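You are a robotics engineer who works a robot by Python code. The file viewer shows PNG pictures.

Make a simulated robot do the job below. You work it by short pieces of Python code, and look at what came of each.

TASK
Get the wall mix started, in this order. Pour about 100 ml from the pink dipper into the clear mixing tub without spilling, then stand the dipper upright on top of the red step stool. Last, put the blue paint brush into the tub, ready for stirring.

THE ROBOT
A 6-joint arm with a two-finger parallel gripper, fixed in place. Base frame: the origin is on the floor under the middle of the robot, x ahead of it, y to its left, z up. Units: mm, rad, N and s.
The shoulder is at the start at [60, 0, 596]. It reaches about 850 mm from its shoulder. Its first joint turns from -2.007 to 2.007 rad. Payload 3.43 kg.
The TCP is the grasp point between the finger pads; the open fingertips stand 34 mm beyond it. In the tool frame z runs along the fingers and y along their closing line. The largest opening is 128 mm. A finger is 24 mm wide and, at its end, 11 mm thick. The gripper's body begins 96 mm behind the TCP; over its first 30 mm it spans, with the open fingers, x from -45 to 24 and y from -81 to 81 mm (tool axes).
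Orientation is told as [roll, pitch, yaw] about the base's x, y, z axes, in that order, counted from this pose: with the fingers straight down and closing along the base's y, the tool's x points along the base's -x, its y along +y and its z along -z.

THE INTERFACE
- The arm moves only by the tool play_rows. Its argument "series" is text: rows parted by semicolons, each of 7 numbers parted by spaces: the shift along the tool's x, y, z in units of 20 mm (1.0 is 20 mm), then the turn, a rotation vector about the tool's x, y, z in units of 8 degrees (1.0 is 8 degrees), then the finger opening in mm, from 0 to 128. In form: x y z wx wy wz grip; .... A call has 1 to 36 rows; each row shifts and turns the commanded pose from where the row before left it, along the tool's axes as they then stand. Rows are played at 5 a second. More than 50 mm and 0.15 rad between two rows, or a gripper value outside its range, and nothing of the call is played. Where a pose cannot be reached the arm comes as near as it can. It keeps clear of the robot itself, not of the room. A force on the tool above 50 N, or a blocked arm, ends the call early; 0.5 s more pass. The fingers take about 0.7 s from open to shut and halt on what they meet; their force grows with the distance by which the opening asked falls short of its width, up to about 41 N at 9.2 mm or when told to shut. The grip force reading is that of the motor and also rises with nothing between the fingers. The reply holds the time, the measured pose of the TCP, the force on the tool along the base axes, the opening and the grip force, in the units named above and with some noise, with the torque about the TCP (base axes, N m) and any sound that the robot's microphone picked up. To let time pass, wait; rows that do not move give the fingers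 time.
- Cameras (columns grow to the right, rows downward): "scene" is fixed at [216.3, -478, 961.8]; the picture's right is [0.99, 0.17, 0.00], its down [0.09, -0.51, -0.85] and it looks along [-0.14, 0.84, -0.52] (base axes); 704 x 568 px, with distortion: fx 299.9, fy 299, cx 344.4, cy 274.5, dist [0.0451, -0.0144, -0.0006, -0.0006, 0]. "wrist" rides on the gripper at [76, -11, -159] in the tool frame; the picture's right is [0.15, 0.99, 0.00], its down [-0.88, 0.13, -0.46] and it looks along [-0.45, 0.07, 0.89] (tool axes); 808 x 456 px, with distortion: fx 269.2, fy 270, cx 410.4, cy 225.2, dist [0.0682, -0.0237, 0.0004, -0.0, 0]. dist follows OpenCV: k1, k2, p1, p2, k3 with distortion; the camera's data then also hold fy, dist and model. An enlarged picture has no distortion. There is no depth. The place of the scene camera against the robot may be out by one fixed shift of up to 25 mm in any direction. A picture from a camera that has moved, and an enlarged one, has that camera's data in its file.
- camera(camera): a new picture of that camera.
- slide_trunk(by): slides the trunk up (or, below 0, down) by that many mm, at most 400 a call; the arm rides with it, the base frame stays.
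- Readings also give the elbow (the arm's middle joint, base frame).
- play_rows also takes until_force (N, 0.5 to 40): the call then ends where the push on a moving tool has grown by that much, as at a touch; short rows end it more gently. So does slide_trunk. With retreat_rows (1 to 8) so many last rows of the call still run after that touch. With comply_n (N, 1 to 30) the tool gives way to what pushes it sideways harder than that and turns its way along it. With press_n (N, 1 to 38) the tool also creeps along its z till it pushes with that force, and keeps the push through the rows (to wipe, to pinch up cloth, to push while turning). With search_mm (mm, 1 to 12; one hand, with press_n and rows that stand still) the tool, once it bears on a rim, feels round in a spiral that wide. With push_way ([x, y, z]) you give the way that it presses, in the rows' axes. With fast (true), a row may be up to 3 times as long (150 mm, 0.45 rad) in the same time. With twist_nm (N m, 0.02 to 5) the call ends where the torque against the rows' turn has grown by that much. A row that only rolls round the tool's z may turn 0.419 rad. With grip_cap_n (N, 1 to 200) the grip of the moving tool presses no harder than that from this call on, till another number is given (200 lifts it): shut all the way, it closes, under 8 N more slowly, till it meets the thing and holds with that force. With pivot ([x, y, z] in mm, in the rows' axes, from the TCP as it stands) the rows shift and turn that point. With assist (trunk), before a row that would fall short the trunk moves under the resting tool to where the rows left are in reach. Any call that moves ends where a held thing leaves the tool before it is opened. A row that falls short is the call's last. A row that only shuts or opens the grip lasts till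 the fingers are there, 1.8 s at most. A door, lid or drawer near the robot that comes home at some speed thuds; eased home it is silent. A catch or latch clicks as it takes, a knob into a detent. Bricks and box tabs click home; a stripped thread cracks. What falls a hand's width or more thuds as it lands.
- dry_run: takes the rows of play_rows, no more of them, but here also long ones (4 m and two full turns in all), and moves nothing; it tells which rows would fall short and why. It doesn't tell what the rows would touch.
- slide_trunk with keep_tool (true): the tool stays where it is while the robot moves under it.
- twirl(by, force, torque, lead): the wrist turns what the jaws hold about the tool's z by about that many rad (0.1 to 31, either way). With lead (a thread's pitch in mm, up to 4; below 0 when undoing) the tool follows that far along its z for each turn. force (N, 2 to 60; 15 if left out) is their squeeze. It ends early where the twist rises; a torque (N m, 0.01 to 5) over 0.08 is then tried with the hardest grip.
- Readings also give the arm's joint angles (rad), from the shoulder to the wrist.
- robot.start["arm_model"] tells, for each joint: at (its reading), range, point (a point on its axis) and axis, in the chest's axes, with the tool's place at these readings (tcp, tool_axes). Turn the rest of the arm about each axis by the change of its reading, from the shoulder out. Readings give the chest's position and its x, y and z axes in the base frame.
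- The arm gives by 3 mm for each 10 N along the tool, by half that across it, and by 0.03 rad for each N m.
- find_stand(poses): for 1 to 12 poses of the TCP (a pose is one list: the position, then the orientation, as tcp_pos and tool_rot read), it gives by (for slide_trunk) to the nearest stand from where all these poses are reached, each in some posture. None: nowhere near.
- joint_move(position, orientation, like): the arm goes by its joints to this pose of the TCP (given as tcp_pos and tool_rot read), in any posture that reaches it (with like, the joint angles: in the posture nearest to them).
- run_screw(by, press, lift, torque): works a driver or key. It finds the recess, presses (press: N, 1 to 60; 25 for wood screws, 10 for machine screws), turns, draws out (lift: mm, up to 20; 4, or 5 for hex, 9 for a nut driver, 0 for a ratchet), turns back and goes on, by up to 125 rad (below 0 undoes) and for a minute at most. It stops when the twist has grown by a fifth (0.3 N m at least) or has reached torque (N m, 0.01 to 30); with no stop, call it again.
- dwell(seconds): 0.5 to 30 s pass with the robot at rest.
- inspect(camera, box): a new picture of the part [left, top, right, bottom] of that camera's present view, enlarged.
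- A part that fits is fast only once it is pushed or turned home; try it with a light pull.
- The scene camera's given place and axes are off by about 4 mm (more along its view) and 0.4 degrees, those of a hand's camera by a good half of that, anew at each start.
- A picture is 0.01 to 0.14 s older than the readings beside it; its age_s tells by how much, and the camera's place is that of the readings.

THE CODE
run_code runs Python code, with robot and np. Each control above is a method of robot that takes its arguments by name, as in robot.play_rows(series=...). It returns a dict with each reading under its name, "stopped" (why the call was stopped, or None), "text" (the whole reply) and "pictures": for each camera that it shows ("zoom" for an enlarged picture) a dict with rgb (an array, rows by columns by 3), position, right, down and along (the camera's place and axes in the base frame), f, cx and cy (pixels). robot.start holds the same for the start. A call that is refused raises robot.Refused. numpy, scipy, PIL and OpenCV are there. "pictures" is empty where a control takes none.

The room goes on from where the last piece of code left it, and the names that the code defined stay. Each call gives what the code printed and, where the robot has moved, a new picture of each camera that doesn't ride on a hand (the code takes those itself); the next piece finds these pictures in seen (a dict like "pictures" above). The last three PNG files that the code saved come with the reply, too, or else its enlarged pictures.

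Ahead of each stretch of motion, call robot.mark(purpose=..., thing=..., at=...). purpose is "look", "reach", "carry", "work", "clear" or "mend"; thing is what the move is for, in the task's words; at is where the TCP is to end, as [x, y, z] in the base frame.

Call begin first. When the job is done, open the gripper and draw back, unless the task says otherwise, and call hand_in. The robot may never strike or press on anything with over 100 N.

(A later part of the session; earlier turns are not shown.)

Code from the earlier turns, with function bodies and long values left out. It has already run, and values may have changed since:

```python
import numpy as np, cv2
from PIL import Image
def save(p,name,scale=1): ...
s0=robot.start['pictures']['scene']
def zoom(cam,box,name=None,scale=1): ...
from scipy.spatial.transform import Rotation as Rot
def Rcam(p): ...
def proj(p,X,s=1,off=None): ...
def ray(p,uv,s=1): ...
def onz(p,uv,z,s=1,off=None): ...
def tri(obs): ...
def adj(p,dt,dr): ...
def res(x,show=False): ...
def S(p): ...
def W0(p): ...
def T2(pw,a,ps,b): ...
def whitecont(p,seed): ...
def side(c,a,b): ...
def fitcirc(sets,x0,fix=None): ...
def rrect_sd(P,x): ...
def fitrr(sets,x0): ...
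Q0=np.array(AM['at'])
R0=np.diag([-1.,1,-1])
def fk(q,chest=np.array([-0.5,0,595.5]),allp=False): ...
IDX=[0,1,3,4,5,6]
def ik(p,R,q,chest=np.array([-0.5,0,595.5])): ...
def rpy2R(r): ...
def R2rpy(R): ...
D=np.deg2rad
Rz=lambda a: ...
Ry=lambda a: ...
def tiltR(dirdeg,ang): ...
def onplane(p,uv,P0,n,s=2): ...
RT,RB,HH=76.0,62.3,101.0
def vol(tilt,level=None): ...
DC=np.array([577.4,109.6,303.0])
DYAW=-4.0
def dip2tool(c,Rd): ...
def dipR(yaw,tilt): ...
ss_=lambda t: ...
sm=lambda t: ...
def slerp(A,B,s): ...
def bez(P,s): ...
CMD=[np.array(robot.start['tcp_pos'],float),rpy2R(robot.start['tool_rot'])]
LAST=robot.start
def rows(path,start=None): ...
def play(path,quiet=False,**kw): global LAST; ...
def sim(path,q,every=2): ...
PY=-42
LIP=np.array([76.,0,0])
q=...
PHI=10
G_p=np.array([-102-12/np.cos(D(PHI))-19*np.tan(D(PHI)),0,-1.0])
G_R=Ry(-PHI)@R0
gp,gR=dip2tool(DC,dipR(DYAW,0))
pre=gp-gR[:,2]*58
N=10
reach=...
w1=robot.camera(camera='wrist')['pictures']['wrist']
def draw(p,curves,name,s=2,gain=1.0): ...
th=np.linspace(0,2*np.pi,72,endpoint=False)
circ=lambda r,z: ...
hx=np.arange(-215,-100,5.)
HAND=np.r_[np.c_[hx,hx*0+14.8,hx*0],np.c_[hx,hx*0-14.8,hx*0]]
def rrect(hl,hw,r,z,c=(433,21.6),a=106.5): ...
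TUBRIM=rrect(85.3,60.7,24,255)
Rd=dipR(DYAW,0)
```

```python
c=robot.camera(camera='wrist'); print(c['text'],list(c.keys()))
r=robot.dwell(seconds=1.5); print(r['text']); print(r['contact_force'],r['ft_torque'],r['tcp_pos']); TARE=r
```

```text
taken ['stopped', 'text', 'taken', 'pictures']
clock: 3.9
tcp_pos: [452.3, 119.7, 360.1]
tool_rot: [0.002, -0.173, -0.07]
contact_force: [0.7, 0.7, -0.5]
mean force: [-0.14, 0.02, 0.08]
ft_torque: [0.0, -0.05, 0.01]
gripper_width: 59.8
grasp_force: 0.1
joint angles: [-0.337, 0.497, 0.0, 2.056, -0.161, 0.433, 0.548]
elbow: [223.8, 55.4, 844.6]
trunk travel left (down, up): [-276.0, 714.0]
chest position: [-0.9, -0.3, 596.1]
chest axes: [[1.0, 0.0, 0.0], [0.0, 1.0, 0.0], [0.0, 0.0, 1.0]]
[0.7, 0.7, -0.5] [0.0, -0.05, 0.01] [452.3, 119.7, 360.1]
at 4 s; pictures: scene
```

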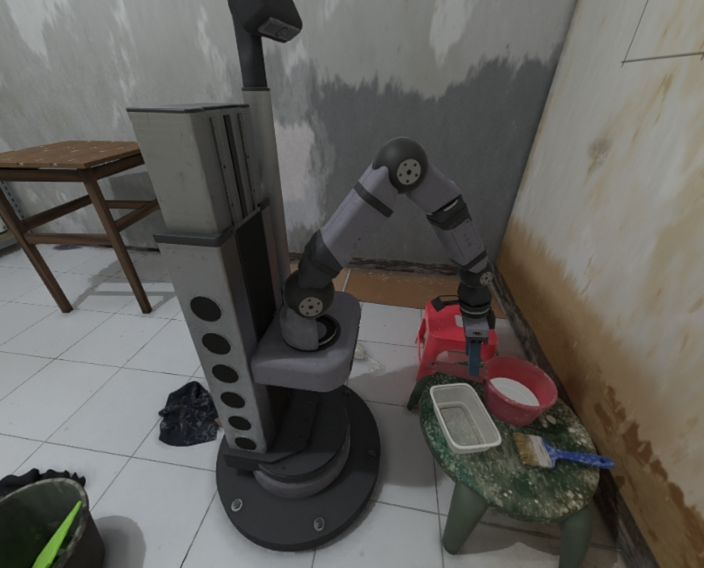

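```python
CMD[0]=np.array(r['tcp_pos'],float)
p0=CMD[0].copy(); N=6
path=[(p0+(gp-p0)*sm((i+1)/N),gR,60 if i<3 else 48) for i in range(N)]+[(gp,gR,0)]
r=play(path)
w2=robot.camera(camera='wrist')['pictures']['wrist']; RG=r
draw(w2,[(HAND@Rd.T+DC,(0,255,0)),(circ(76,0)@Rd.T+DC,(0,255,0)),(TUBRIM,(255,255,0))],'w2.png')
sz8=zoom('scene',[425,320,565,435])
draw(S(sz8),[(HAND@Rd.T+DC,(0,255,0)),(circ(76,0)@Rd.T+DC,(0,255,0)),(TUBRIM,(255,255,0))],'sz8.png',gain=1.4)
```

```text
clock: 6.4
tcp_pos: [458.1, 118.2, 303.2]
tool_rot: [0.002, -0.173, -0.07]
contact_force: [-0.4, 1.0, 0.6]
ft_torque: [0.12, -0.12, 0.09]
gripper_width: 28.8
grasp_force: 41.0
joint angles: [-0.328, 0.672, 0.0, 2.021, -0.225, 0.297, 0.609]
elbow: [261.6, 67.0, 807.3]
joints allow a turn about the tool's z of: [2.443, -3.665]
trunk travel left (down, up): [-276.0, 714.0]
chest position: [-0.9, -0.3, 596.1]
chest axes: [[1.0, 0.0, 0.0], [0.0, 1.0, 0.0], [0.0, 0.0, 1.0]]
err [-2.05  0.4   1.2 ] [0.12 0.08 0.01]
None {'position': array([ 216.3, -478. ,  961.8]), 'right': array([0.99, 0.17, 0.  ]), 'down': array([ 0.09, -0.51, -0.85]), 'along': array([-0.14,  0.84, -0.52]), 'f': 1496.9, 'cx': -387.2, 'cy': -224.1, 'age_s': 0.025} (570, 704, 3)
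at 6 s; pictures: scene, w2.png, sz8.png
```

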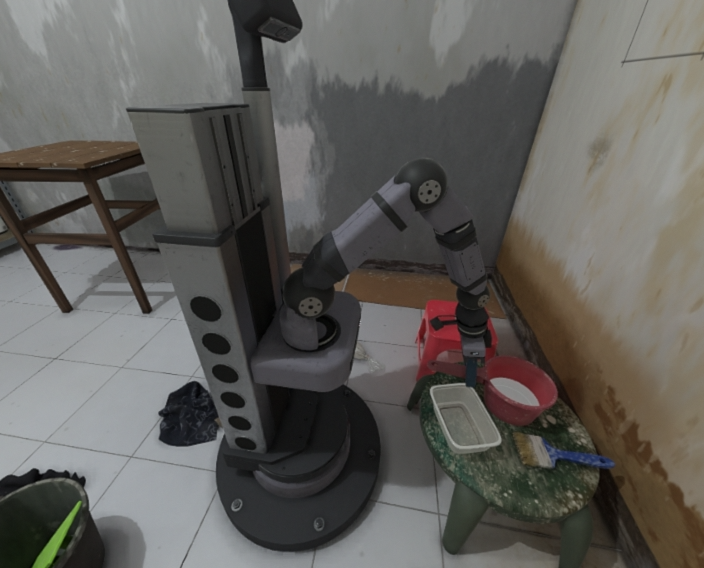

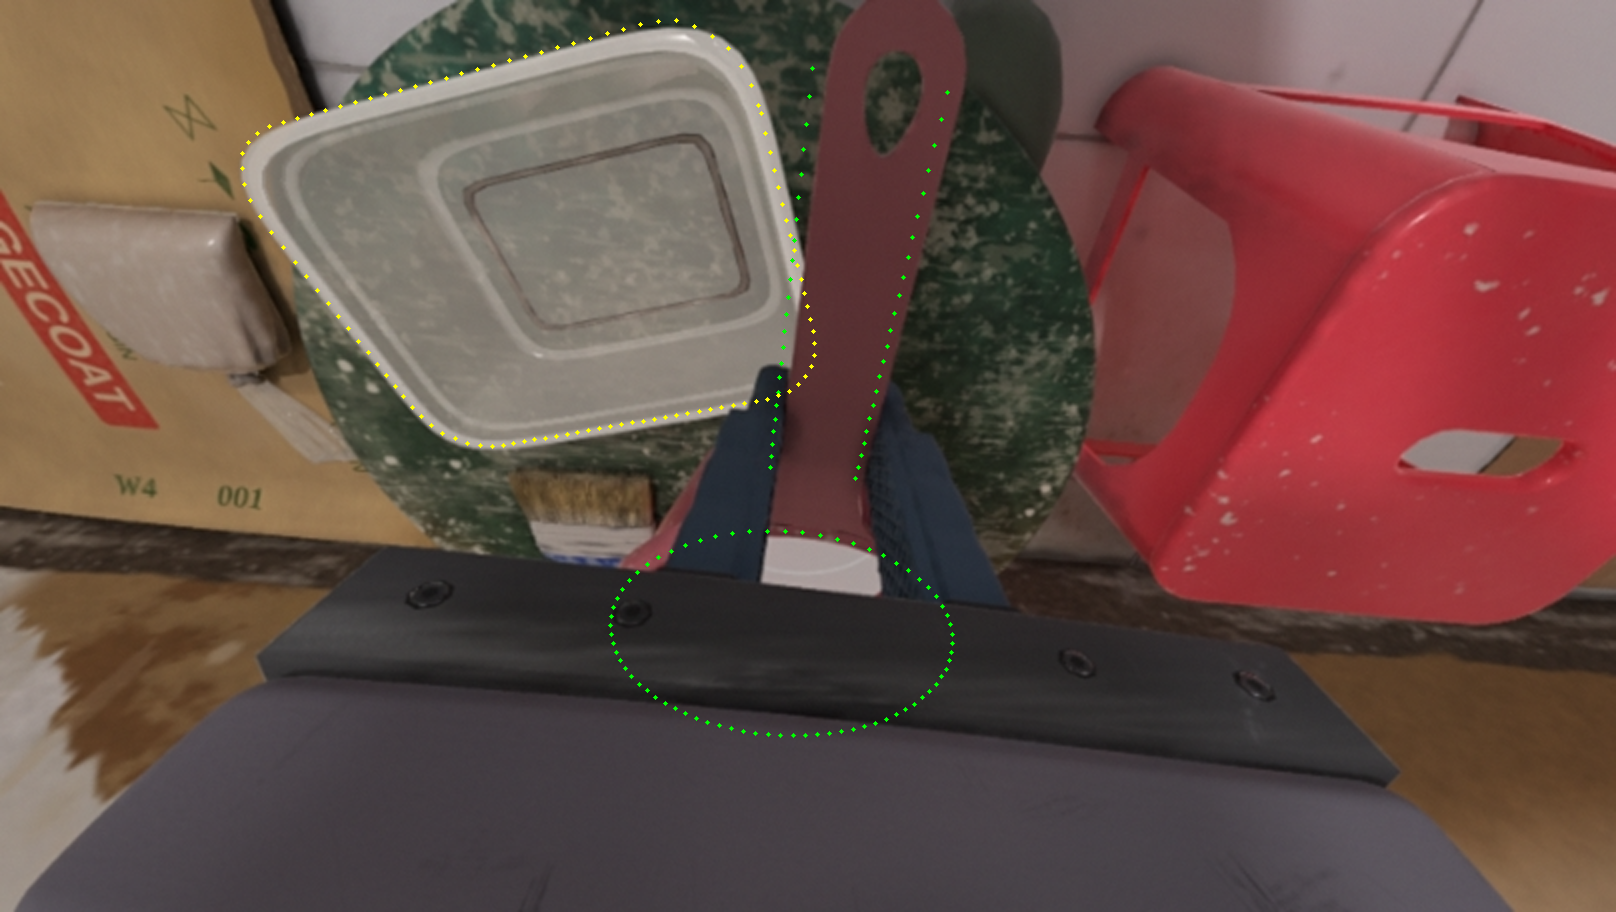

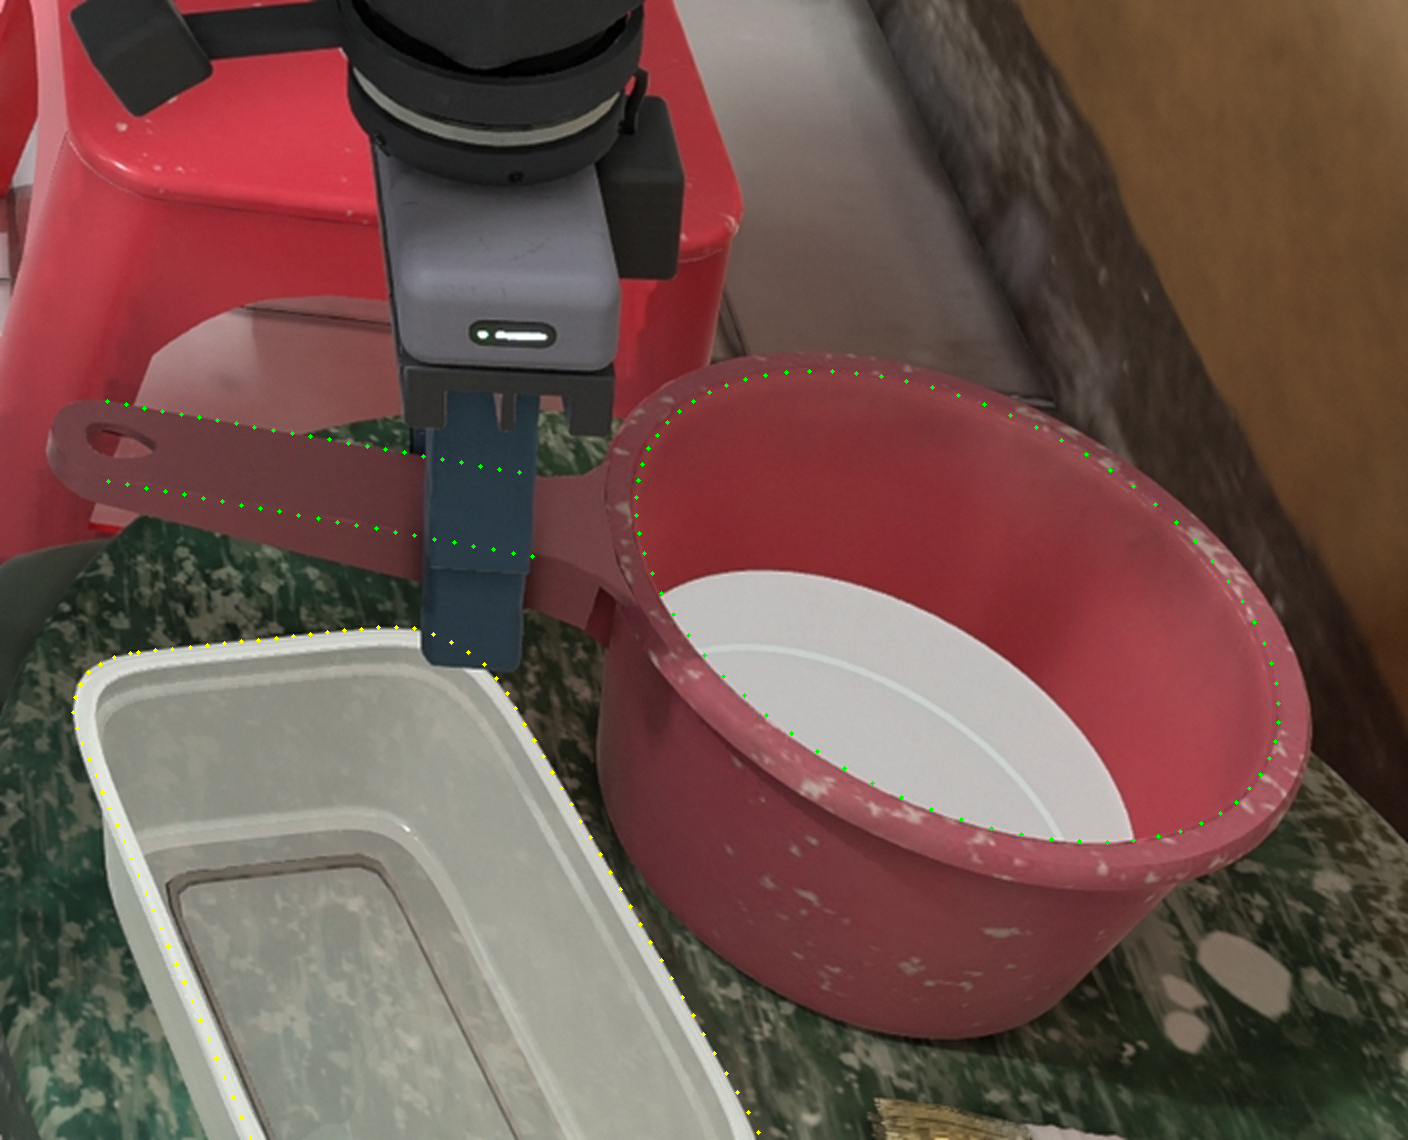

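```python
wg0=zoom('wrist',[330,0,560,300])
robot.mark(purpose='carry',thing='pink dipper',at=[331.,152.,449.])
p0=CMD[0].copy(); N=7
path=[(p0+np.array([-2,2,55])*sm((i+1)/N),gR,0) for i in range(N)]
r=play(path)
r=robot.dwell(seconds=2); print(r['text'])
wg1=zoom('wrist',[330,0,560,300])
Image.fromarray(np.r_[wg0['rgb'],wg1['rgb']].astype(np.uint8)).save('wg.png')
sz9=zoom('scene',[425,300,580,435])
dc=DC+np.array(r['tcp_pos'])-np.array(RG['tcp_pos'])
draw(S(sz9),[(HAND@Rd.T+dc,(0,255,0)),(circ(76,0)@Rd.T+dc,(0,255,0)),(circ(66.3,-73.3)@Rd.T+dc,(0,0,255)),(TUBRIM,(255,255,0))],'sz9.png',gain=1.4)
```

```text
None {'position': array([356.1, 114.8, 445.9]), 'right': array([-0.07,  1.  , -0.02]), 'down': array([0.8 , 0.07, 0.6 ]), 'along': array([ 0.6 ,  0.02, -0.8 ]), 'f': 420.8, 'cx': 351.7, 'cy': 339.3, 'age_s': 0.036} (455, 808, 3)
clock: 8.2
tcp_pos: [456.5, 119.7, 357.5]
tool_rot: [0.002, -0.168, -0.071]
contact_force: [-1.2, 0.2, -4.5]
ft_torque: [0.01, 0.51, -0.01]
gripper_width: 28.8
grasp_force: 41.0
joint angles: [-0.332, 0.517, 0.0, 2.033, -0.154, 0.443, 0.538]
elbow: [227.2, 60.5, 836.3]
joints allow a turn about the tool's z of: [2.443, -3.491]
trunk travel left (down, up): [-276.0, 714.0]
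chest position: [-0.7, -0.3, 596.1]
chest axes: [[1.0, 0.0, -0.0004], [0.0, 1.0, -0.0001], [0.0004, 0.0001, 1.0]]
err [-1.65 -0.1   0.5 ] [ 0.14  0.37 -0.05]
clock: 10.2
tcp_pos: [456.6, 119.8, 357.3]
tool_rot: [0.002, -0.168, -0.071]
contact_force: [0.1, -0.5, -4.0]
mean force: [-0.07, 0.21, -4.41]
ft_torque: [0.04, 0.47, 0.0]
gripper_width: 28.8
grasp_force: 40.8
joint angles: [-0.332, 0.517, 0.0, 2.033, -0.154, 0.442, 0.538]
elbow: [228.1, 56.5, 836.8]
trunk travel left (down, up): [-276.0, 714.0]
chest position: [-0.7, -0.3, 596.1]
chest axes: [[1.0, 0.0, -0.0004], [0.0, 1.0, -0.0001], [0.0004, 0.0001, 1.0]]
None {'position': array([354.1, 115.3, 501.4]), 'right': array([-0.07,  1.  , -0.03]), 'down': array([0.8 , 0.07, 0.6 ]), 'along': array([ 0.6 ,  0.02, -0.8 ]), 'f': 420.8, 'cx': 351.7, 'cy': 339.3, 'age_s': 0.051} (455, 808, 3)
None {'position': array([ 216.3, -478. ,  961.8]), 'right': array([0.99, 0.17, 0.  ]), 'down': array([ 0.09, -0.51, -0.85]), 'along': array([-0.14,  0.84, -0.52]), 'f': 1276.5, 'cx': -309.1, 'cy': -107.3, 'age_s': 0.04} (570, 704, 3)
at 10 s; pictures: scene, wg.png, sz9.png
```

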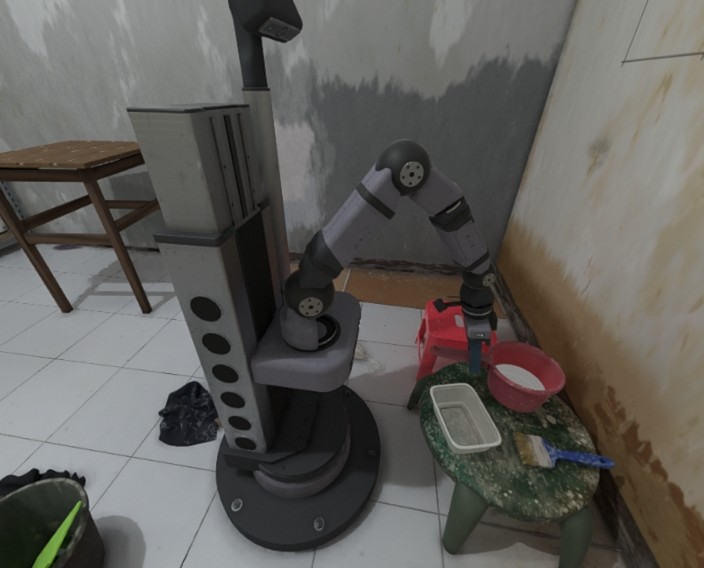

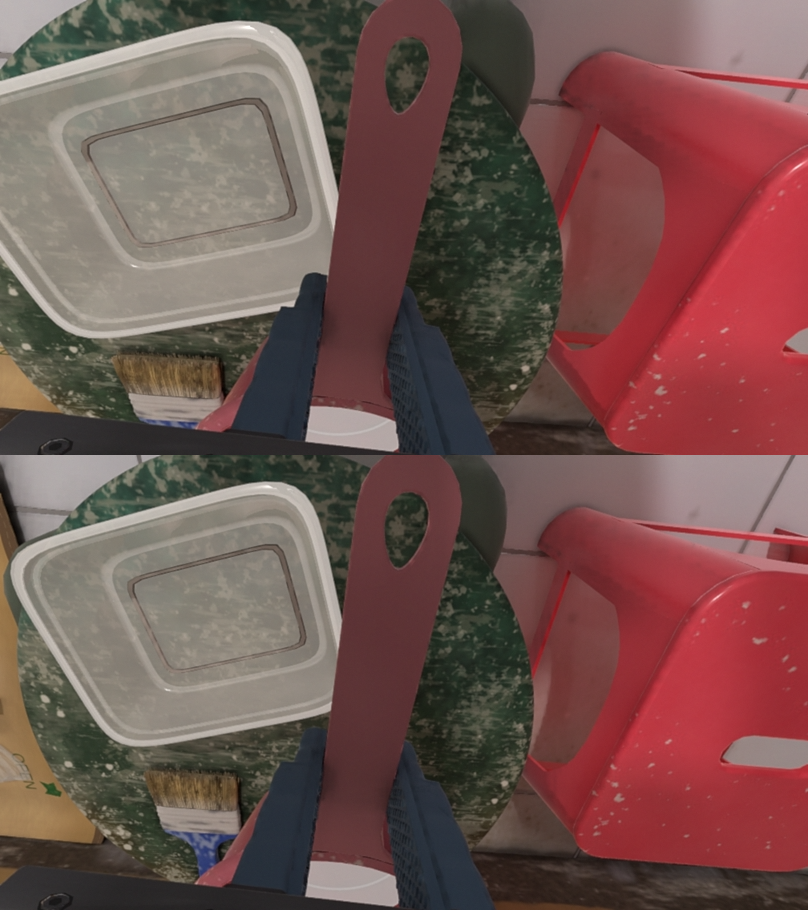

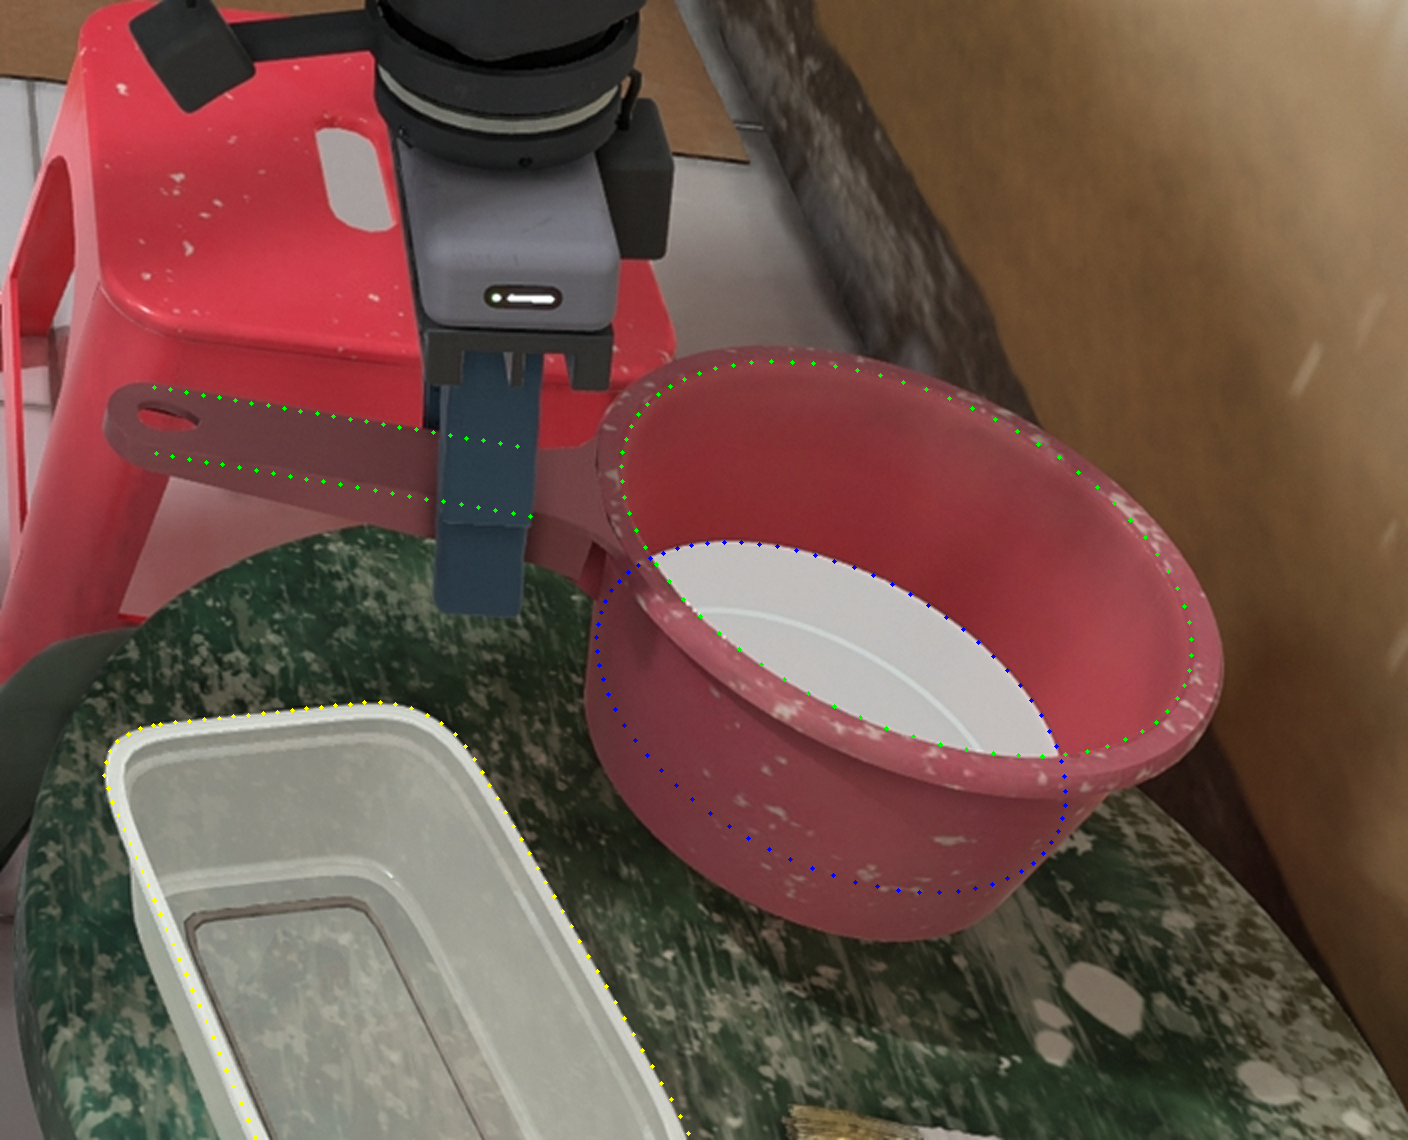

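```python
from scipy.spatial import cKDTree
G_p=dipR(DYAW,0).T@(np.array(RG['tcp_pos'])-DC); G_p[1]=0; print(G_p)
BODY=np.concatenate([circ(78.5+(78.5-64.5)*z/104,z) for z in np.arange(-104,0.1,4)]+[circ(85,0),circ(85,-7)]+[circ(rr,-104) for rr in range(4,64,5)])
TUBP=np.concatenate([TUBRIM,rrect(80,55.5,21,255)]); TT=cKDTree(TUBP)
def clear(c,Rd):
    B=BODY@Rd.T+c; return TT.query(B)[0].min(),B[:,2].min()
PY=-56; LXY=np.array([422,45.])
for t in (30,36,40,44,48,52,55):
    Rd=dipR(PY,t)
    print(t,[(z,round(clear(np.r_[LXY,z]-Rd@LIP,Rd)[0],1)) for z in (305,310,315,320,325,330,340,350)])
def lipz(t): return np.interp(t,[30,40,44,48,55],[356,333,326,320,312])
def pourpose(t):
    Rd=dipR(PY,t); return np.r_[LXY,lipz(t)]-Rd@LIP,Rd
c0=CMD[0]-dipR(DYAW,0)@G_p
TE=42; cE,_=pourpose(TE); print(c0,cE)
N=28; carry=[]
for i in range(N):
    u=(i+1)/N
    s=sm(u/0.9); t=TE*sm((u-0.3)/0.7); yaw=DYAW+(PY-DYAW)*sm(u/0.8)
    c=bez([c0,c0+[-25,-5,50],cE+[50,-5,18],cE],s); Rd=dipR(yaw,t)
    carry.append((*dip2tool(c,Rd),0))
    if i%2: print(i,round(t,1),'lip',c+Rd@LIP,np.round(clear(c,Rd),1))
q=sim(carry,np.array(LAST['joint angles']),4)
print(robot.dry_run(series=rows(carry))['text'])
```

```text
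[-119.61    0.      0.2 ]
30 [(305, np.float64(1.9)), (310, np.float64(1.5)), (315, np.float64(1.6)), (320, np.float64(1.8)), (325, np.float64(0.8)), (330, np.float64(1.0)), (340, np.float64(2.2)), (350, np.float64(10.9))]
36 [(305, np.float64(2.2)), (310, np.float64(1.8)), (315, np.float64(1.3)), (320, np.float64(0.4)), (325, np.float64(1.1)), (330, np.float64(2.5)), (340, np.float64(9.5)), (350, np.float64(18.8))]
40 [(305, np.float64(1.0)), (310, np.float64(0.9)), (315, np.float64(1.4)), (320, np.float64(2.0)), (325, np.float64(5.6)), (330, np.float64(9.2)), (340, np.float64(16.6)), (350, np.float64(25.3))]
44 [(305, np.float64(1.4)), (310, np.float64(1.1)), (315, np.float64(4.6)), (320, np.float64(8.3)), (325, np.float64(12.1)), (330, np.float64(16.1)), (340, np.float64(23.8)), (350, np.float64(32.3))]
48 [(305, np.float64(2.9)), (310, np.float64(6.7)), (315, np.float64(10.5)), (320, np.float64(14.6)), (325, np.float64(18.8)), (330, np.float64(22.8)), (340, np.float64(31.1)), (350, np.float64(39.5))]
52 [(305, np.float64(8.3)), (310, np.float64(12.4)), (315, np.float64(16.7)), (320, np.float64(21.0)), (325, np.float64(25.3)), (330, np.float64(29.6)), (340, np.float64(38.1)), (350, np.float64(46.7))]
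55 [(305, np.float64(12.5)), (310, np.float64(16.8)), (315, np.float64(21.3)), (320, np.float64(25.6)), (325, np.float64(30.1)), (330, np.float64(34.5)), (340, np.float64(43.3)), (350, np.float64(52.1))]
[577.47 111.46 356.8 ] [390.42  91.82 380.35]
1 0.0 lip [651.73 104.33 359.43] [ 37.2 255.4]
3 0.0 lip [646.44  99.17 366.15] [ 33.3 262.2]
5 0.0 lip [635.82  91.18 374.81] [ 28.  270.8]
7 0.0 lip [618.56  80.97 383.25] [ 25.5 279.3]
9 0.8 lip [594.54  69.47 388.75] [ 31.  284.9]
11 3.7 lip [565.03  57.9  388.6 ] [ 32.7 285.6]
13 8.3 lip [532.51  47.69 383.34] [ 28.1 282.1]
15 14.0 lip [500.21  40.2  374.27] [ 21.4 276.2]
17 20.4 lip [471.37  36.25 363.11] [ 18.2 269.6]
19 26.7 lip [448.58  35.86 351.72] [ 12.2 264. ]
21 32.6 lip [433.26  38.25 341.74] [  5.5 260.3]
23 37.5 lip [425.15  41.72 334.48] [  5.2 258.9]
25 40.8 lip [422.6   44.11 330.72] [ 10.3 259.5]
27 42.0 lip [422.   45.  329.5] [ 12.3 259.9]
0 [457.85 120.36 357.69] [-0.34  0.52  2.03 -0.16  0.44  0.55] dq 0.02 e 0.0 wrist [414.29 123.64 604.86]
4 [449.64 131.53 370.58] [-0.38  0.48  2.03 -0.2   0.49  0.74] dq 0.06 e 0.0 wrist [406.7  139.59 617.75]
8 [426.55 149.98 387.28] [-0.47  0.42  2.06 -0.25  0.56  1.07] dq 0.09 e 0.0 wrist [386.64 166.47 634.54]
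12 [391.98 167.48 406.69] [-0.51  0.36  2.06 -0.1   0.7   1.22] dq 0.06 e 0.0 wrist [377.27 178.28 657.02]
16 [361.1  177.46 426.75] [-0.45  0.3   2.07  0.17  0.81  1.17] dq 0.07 e 0.0 wrist [381.83 154.15 675.8 ]
20 [343.6  176.51 443.71] [-0.31  0.27  2.1   0.42  0.92  1.  ] dq 0.05 e 0.0 wrist [391.72 106.75 679.97]
24 [338.79 168.4  456.36] [-0.19  0.29  2.08  0.55  1.05  0.82] dq 0.03 e 0.0 wrist [407.55  66.48 675.19]
27 [340.79 165.4  460.54] [-0.15  0.31  2.06  0.57  1.1   0.78] dq 0.01 e 0.0 wrist [415.13  55.21 673.45]
every row is in reach
at 10 s; pictures: scene
```

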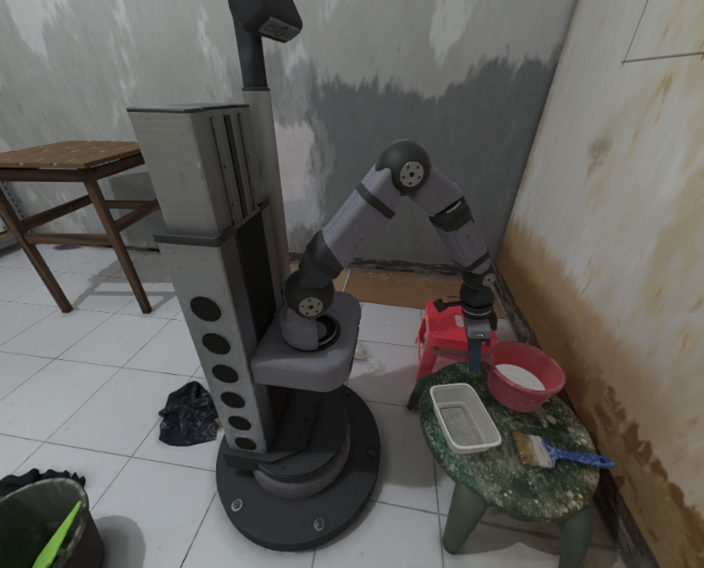

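```python
def lipz(t): return np.interp(t,[30,40,44,48,55],[358,337,328,320,310])
cE,_=pourpose(TE)
N=26; carry=[]; cl=[]
for i in range(N):
    u=(i+1)/N
    s=sm(u/0.92); t=TE*sm((u-0.25)/0.75); yaw=DYAW+(PY-DYAW)*sm(u/0.8)
    c=bez([c0,c0+[-25,-5,0],cE+[50,-5,0],cE],s); Rd=dipR(yaw,t)
    c[2]=c0[2]+(394-c0[2])*sm(u/0.45)+(cE[2]-394)*sm((u-0.72)/0.28)
    carry.append((*dip2tool(c,Rd),0)); cl.append(clear(c,Rd)[0])
print(np.array(cl))
assert min(cl)>11
r=play(carry)
def dip_meas(r):
    R=rpy2R(r['tool_rot']); Rd=R@G_R.T; return np.array(r['tcp_pos'])-Rd@G_p,Rd
def tilt_of(Rd): return np.rad2deg(np.arccos(Rd[2,2]))
c,Rd=dip_meas(r); print('tilt',tilt_of(Rd),'lip',c+Rd@LIP)
sa=zoom('scene',[395,315,535,460])
save(sa,'sa_raw.png',2)
draw(S(sa),[(HAND@Rd.T+c,(0,255,0)),(circ(76,0)@Rd.T+c,(0,255,0)),(TUBRIM,(255,255,0))],'sa.png',gain=1.4)
wa=robot.camera(camera='wrist')['pictures']['wrist']; save(wa,'wa.png',1)
```

```text
[37.96 37.09 35.33 32.76 29.86 27.15 25.59 27.01 30.66 32.61 32.25 29.61 26.03 22.87 20.91 20.53 21.5  20.47 18.31 15.97 14.62 13.36 13.3  13.97
 14.43 14.47]
clock: 15.9
tcp_pos: [340.1, 163.9, 465.0]
tool_rot: [-0.001, 0.556, -0.976]
contact_force: [-0.9, -0.8, -4.6]
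ft_torque: [0.23, 0.1, 0.03]
gripper_width: 28.8
grasp_force: 41.4
joint angles: [-0.154, 0.298, 0.0, 2.072, 0.564, 1.103, 0.784]
elbow: [182.3, 18.4, 869.3]
joints allow a turn about the tool's z of: [2.094, -3.665]
trunk travel left (down, up): [-276.0, 714.0]
chest position: [-0.8, -0.3, 596.1]
chest axes: [[1.0, 0.0, -0.0002], [0.0, 1.0, -0.0001], [0.0002, 0.0001, 1.0]]
err [-0.69 -1.5   1.46] [-0.15 -0.04  0.11]
tilt 41.85648932155295 lip [421.63  43.32 334.33]
None {'position': array([ 216.3, -478. ,  961.8]), 'right': array([0.99, 0.17, 0.  ]), 'down': array([ 0.09, -0.51, -0.85]), 'along': array([-0.14,  0.84, -0.52]), 'f': 1191.4, 'cx': -120.4, 'cy': -159.2, 'age_s': 0.048} (570, 704, 3)
at 17 s; pictures: scene, sa_raw.png, sa.png, wa.png
```

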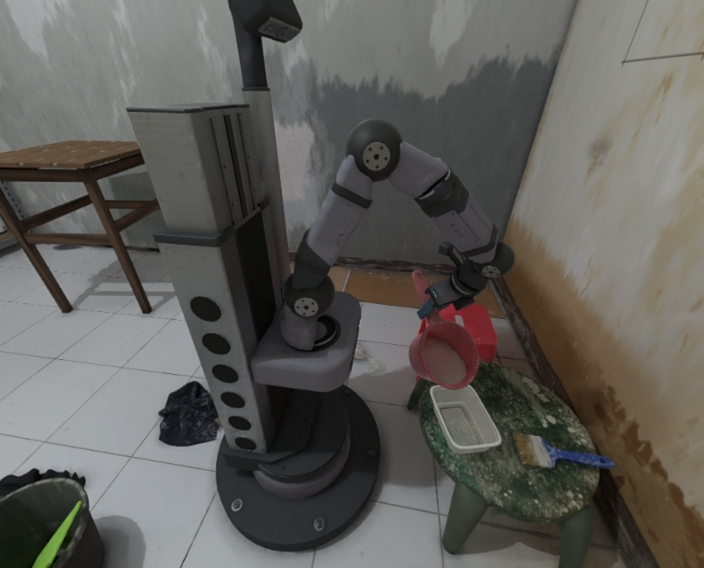

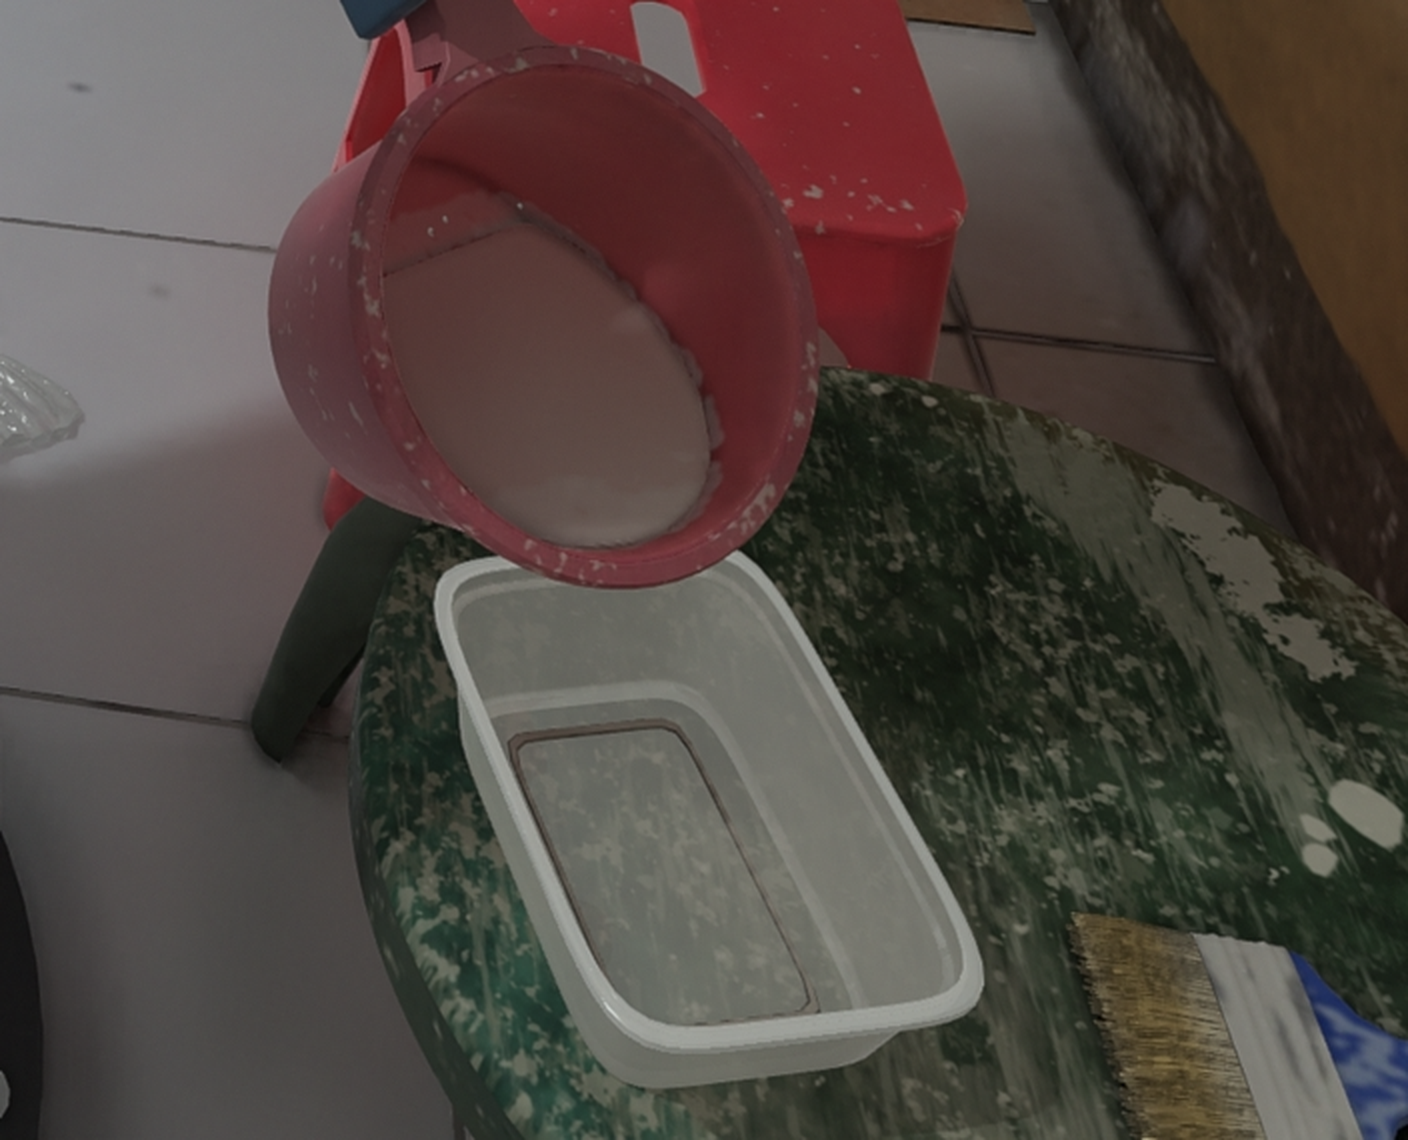

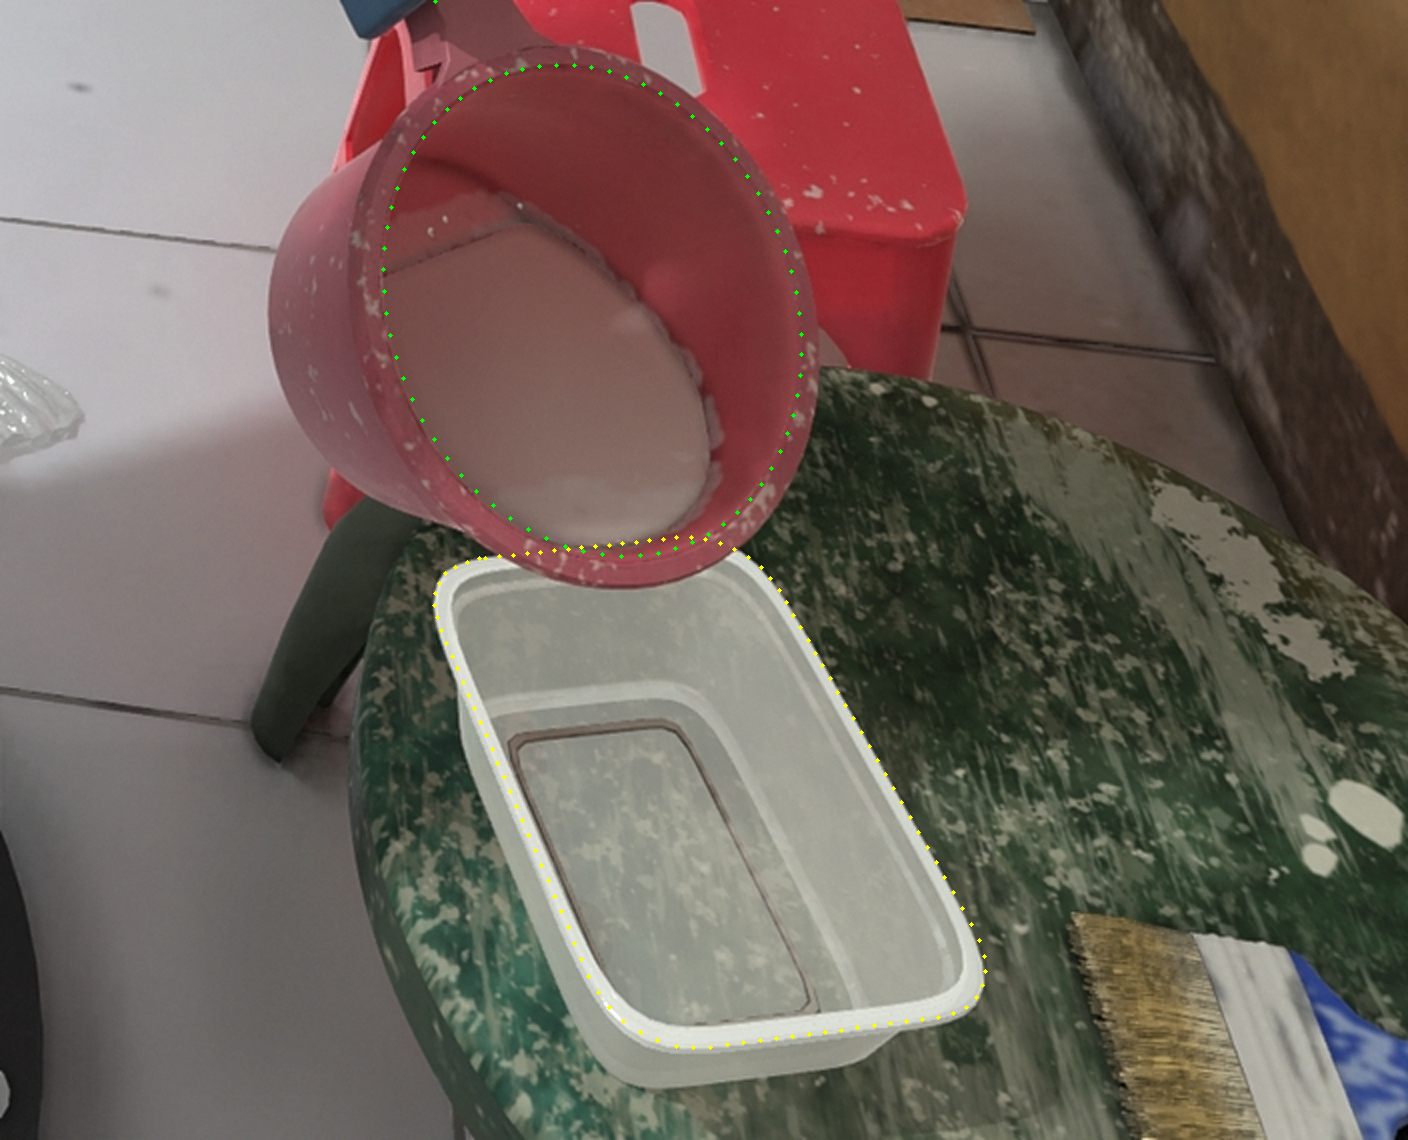

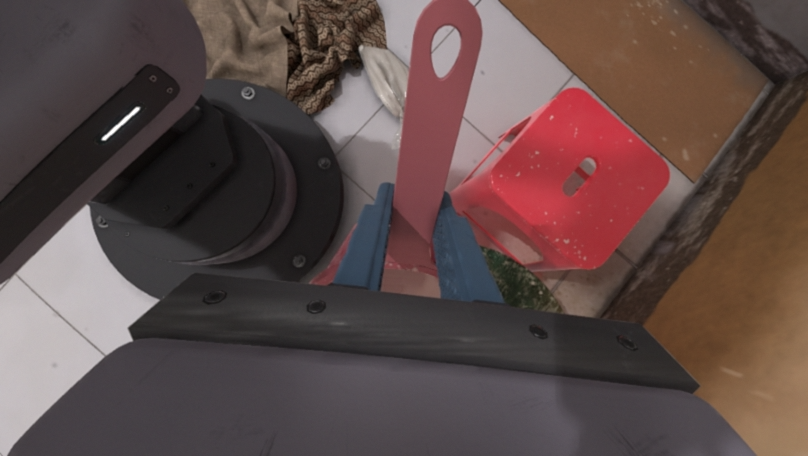

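```python
from scipy.optimize import brentq
def surf(c,Rd,V=None,level=None):
    t=tilt_of(Rd)
    if level is None: level=brentq(lambda l:vol(t,l)-V,-130,0)
    P=[]; n=Rd[2]
    for a in th:
        top=np.array([RT*np.cos(a),RT*np.sin(a),0]); bot=np.array([RB*np.cos(a),RB*np.sin(a),-HH])
        s=(level-n@bot)/(n@(top-bot))
        if 0<=s<=1: P.append(bot+s*(top-bot))
    for y in np.arange(-60,61,6):
        x=(level+HH*n[2]-y*n[1])/n[0]
        if x*x+y*y<RB*RB: P.append([x,y,-HH])
    return np.array(P)@Rd.T+c,level
robot.mark(purpose='work',thing='pink dipper',at=[float(v) for v in dip2tool(*pourpose(54))[0]])
base=[]
for k in range(2):
    r=robot.dwell(seconds=3); base.append(r['mean force']); print(r['clock'],r['mean force'],r['ft_torque'],r['tool_rot'])
c,Rd=dip_meas(r)
sb=zoom('scene',[402,315,490,395]); P,lv=surf(c,Rd,363); print(lv,-76*np.sin(D(tilt_of(Rd))))
draw(S(sb),[(circ(76,0)@Rd.T+c,(0,255,0)),(circ(RB,-HH)@Rd.T+c,(0,255,255)),(P,(0,0,255))],'sb.png',gain=1.5)
```

```text
19.7 [-0.07, 0.01, -4.45] [0.23, 0.15, -0.01] [-0.001, 0.556, -0.976]
22.7 [0.1, -0.1, -4.4] [0.23, 0.14, 0.01] [-0.001, 0.556, -0.976]
None {'position': array([ 216.3, -478. ,  961.8]), 'right': array([0.99, 0.17, 0.  ]), 'down': array([ 0.09, -0.51, -0.85]), 'along': array([-0.14,  0.84, -0.52]), 'f': 2143.2, 'cx': -368.1, 'cy': -288.1, 'age_s': 0.048} (570, 704, 3)
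-59.19277178086783 -50.71230183032368
at 23 s; pictures: scene, sb.png
```

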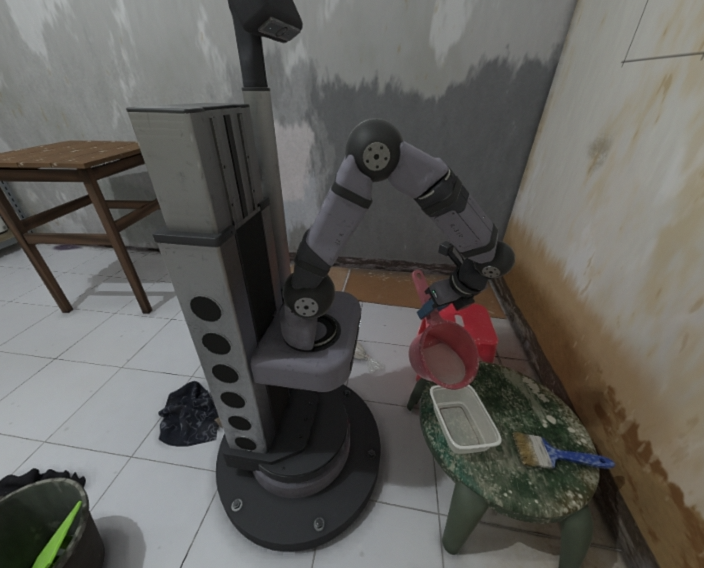

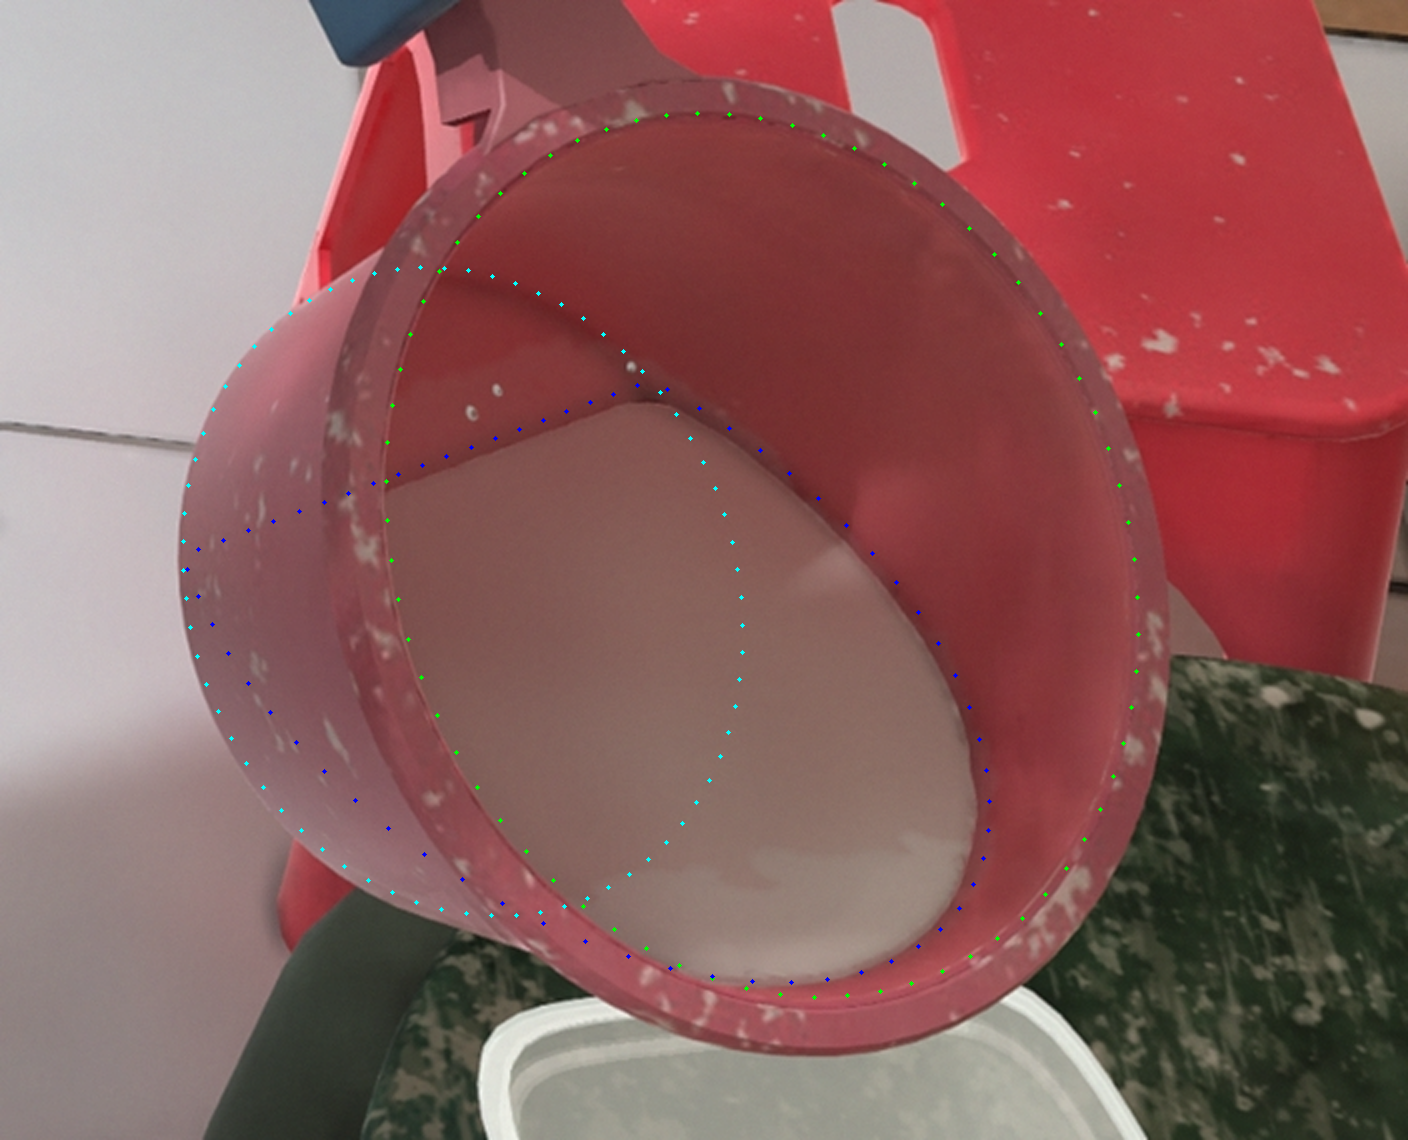

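```python
TNOW=42.0
def tiltto(t1,N,prof=sm):
    global TNOW
    path=[(*dip2tool(*pourpose(TNOW+(t1-TNOW)*prof((i+1)/N))),0) for i in range(N)]
    r=play(path,quiet=True); TNOW=t1
    c,Rd=dip_meas(r); print('t',r['clock'],r['stopped'],'tilt %.2f'%tilt_of(Rd),'lip',c+Rd@LIP,'static V %.0f'%vol(tilt_of(Rd)))
    return r
r=tiltto(52,16,lambda u:sm(u**0.75))
sc=zoom('scene',[395,315,535,460],'sc.png',1.5)
for k in range(2):
    r=robot.dwell(seconds=2); print(r['clock'],r['mean force'],r['ft_torque'],r['tool_rot'])
print(r['text'])
sd=zoom('scene',[395,315,535,460],'sd.png',2)
```

```text
t 26.0 None tilt 51.94 lip [421.07  43.77 313.96] static V 290
sc.png {'position': array([ 216.3, -478. ,  961.8]), 'right': array([0.99, 0.17, 0.  ]), 'down': array([ 0.09, -0.51, -0.85]), 'along': array([-0.14,  0.84, -0.52]), 'f': 1191.4, 'cx': -120.4, 'cy': -159.2, 'age_s': 0.027} (570, 704, 3)
28.7 [0.07, 0.01, -4.13] [0.15, 0.08, -0.01] [-0.002, 0.732, -0.976]
30.8 [-0.14, -0.02, -3.95] [0.14, 0.08, 0.03] [-0.002, 0.732, -0.976]
clock: 30.8
tcp_pos: [353.6, 143.6, 468.2]
tool_rot: [-0.002, 0.732, -0.976]
contact_force: [-0.5, -0.1, -3.1]
mean force: [-0.14, -0.02, -3.95]
ft_torque: [0.14, 0.08, 0.03]
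gripper_width: 28.8
grasp_force: 40.9
joint angles: [-0.012, 0.426, 0.0, 1.963, 0.62, 1.276, 0.641]
elbow: [216.0, 4.5, 850.3]
trunk travel left (down, up): [-276.0, 714.0]
chest position: [-0.8, -0.3, 596.1]
chest axes: [[1.0, 0.0, -0.0002], [0.0, 1.0, -0.0001], [0.0002, 0.0001, 1.0]]
sd.png {'position': array([ 216.3, -478. ,  961.8]), 'right': array([0.99, 0.17, 0.  ]), 'down': array([ 0.09, -0.51, -0.85]), 'along': array([-0.14,  0.84, -0.52]), 'f': 1191.4, 'cx': -120.4, 'cy': -159.2, 'age_s': 0.047} (570, 704, 3)
at 31 s; pictures: scene, sc.png, sd.png
```

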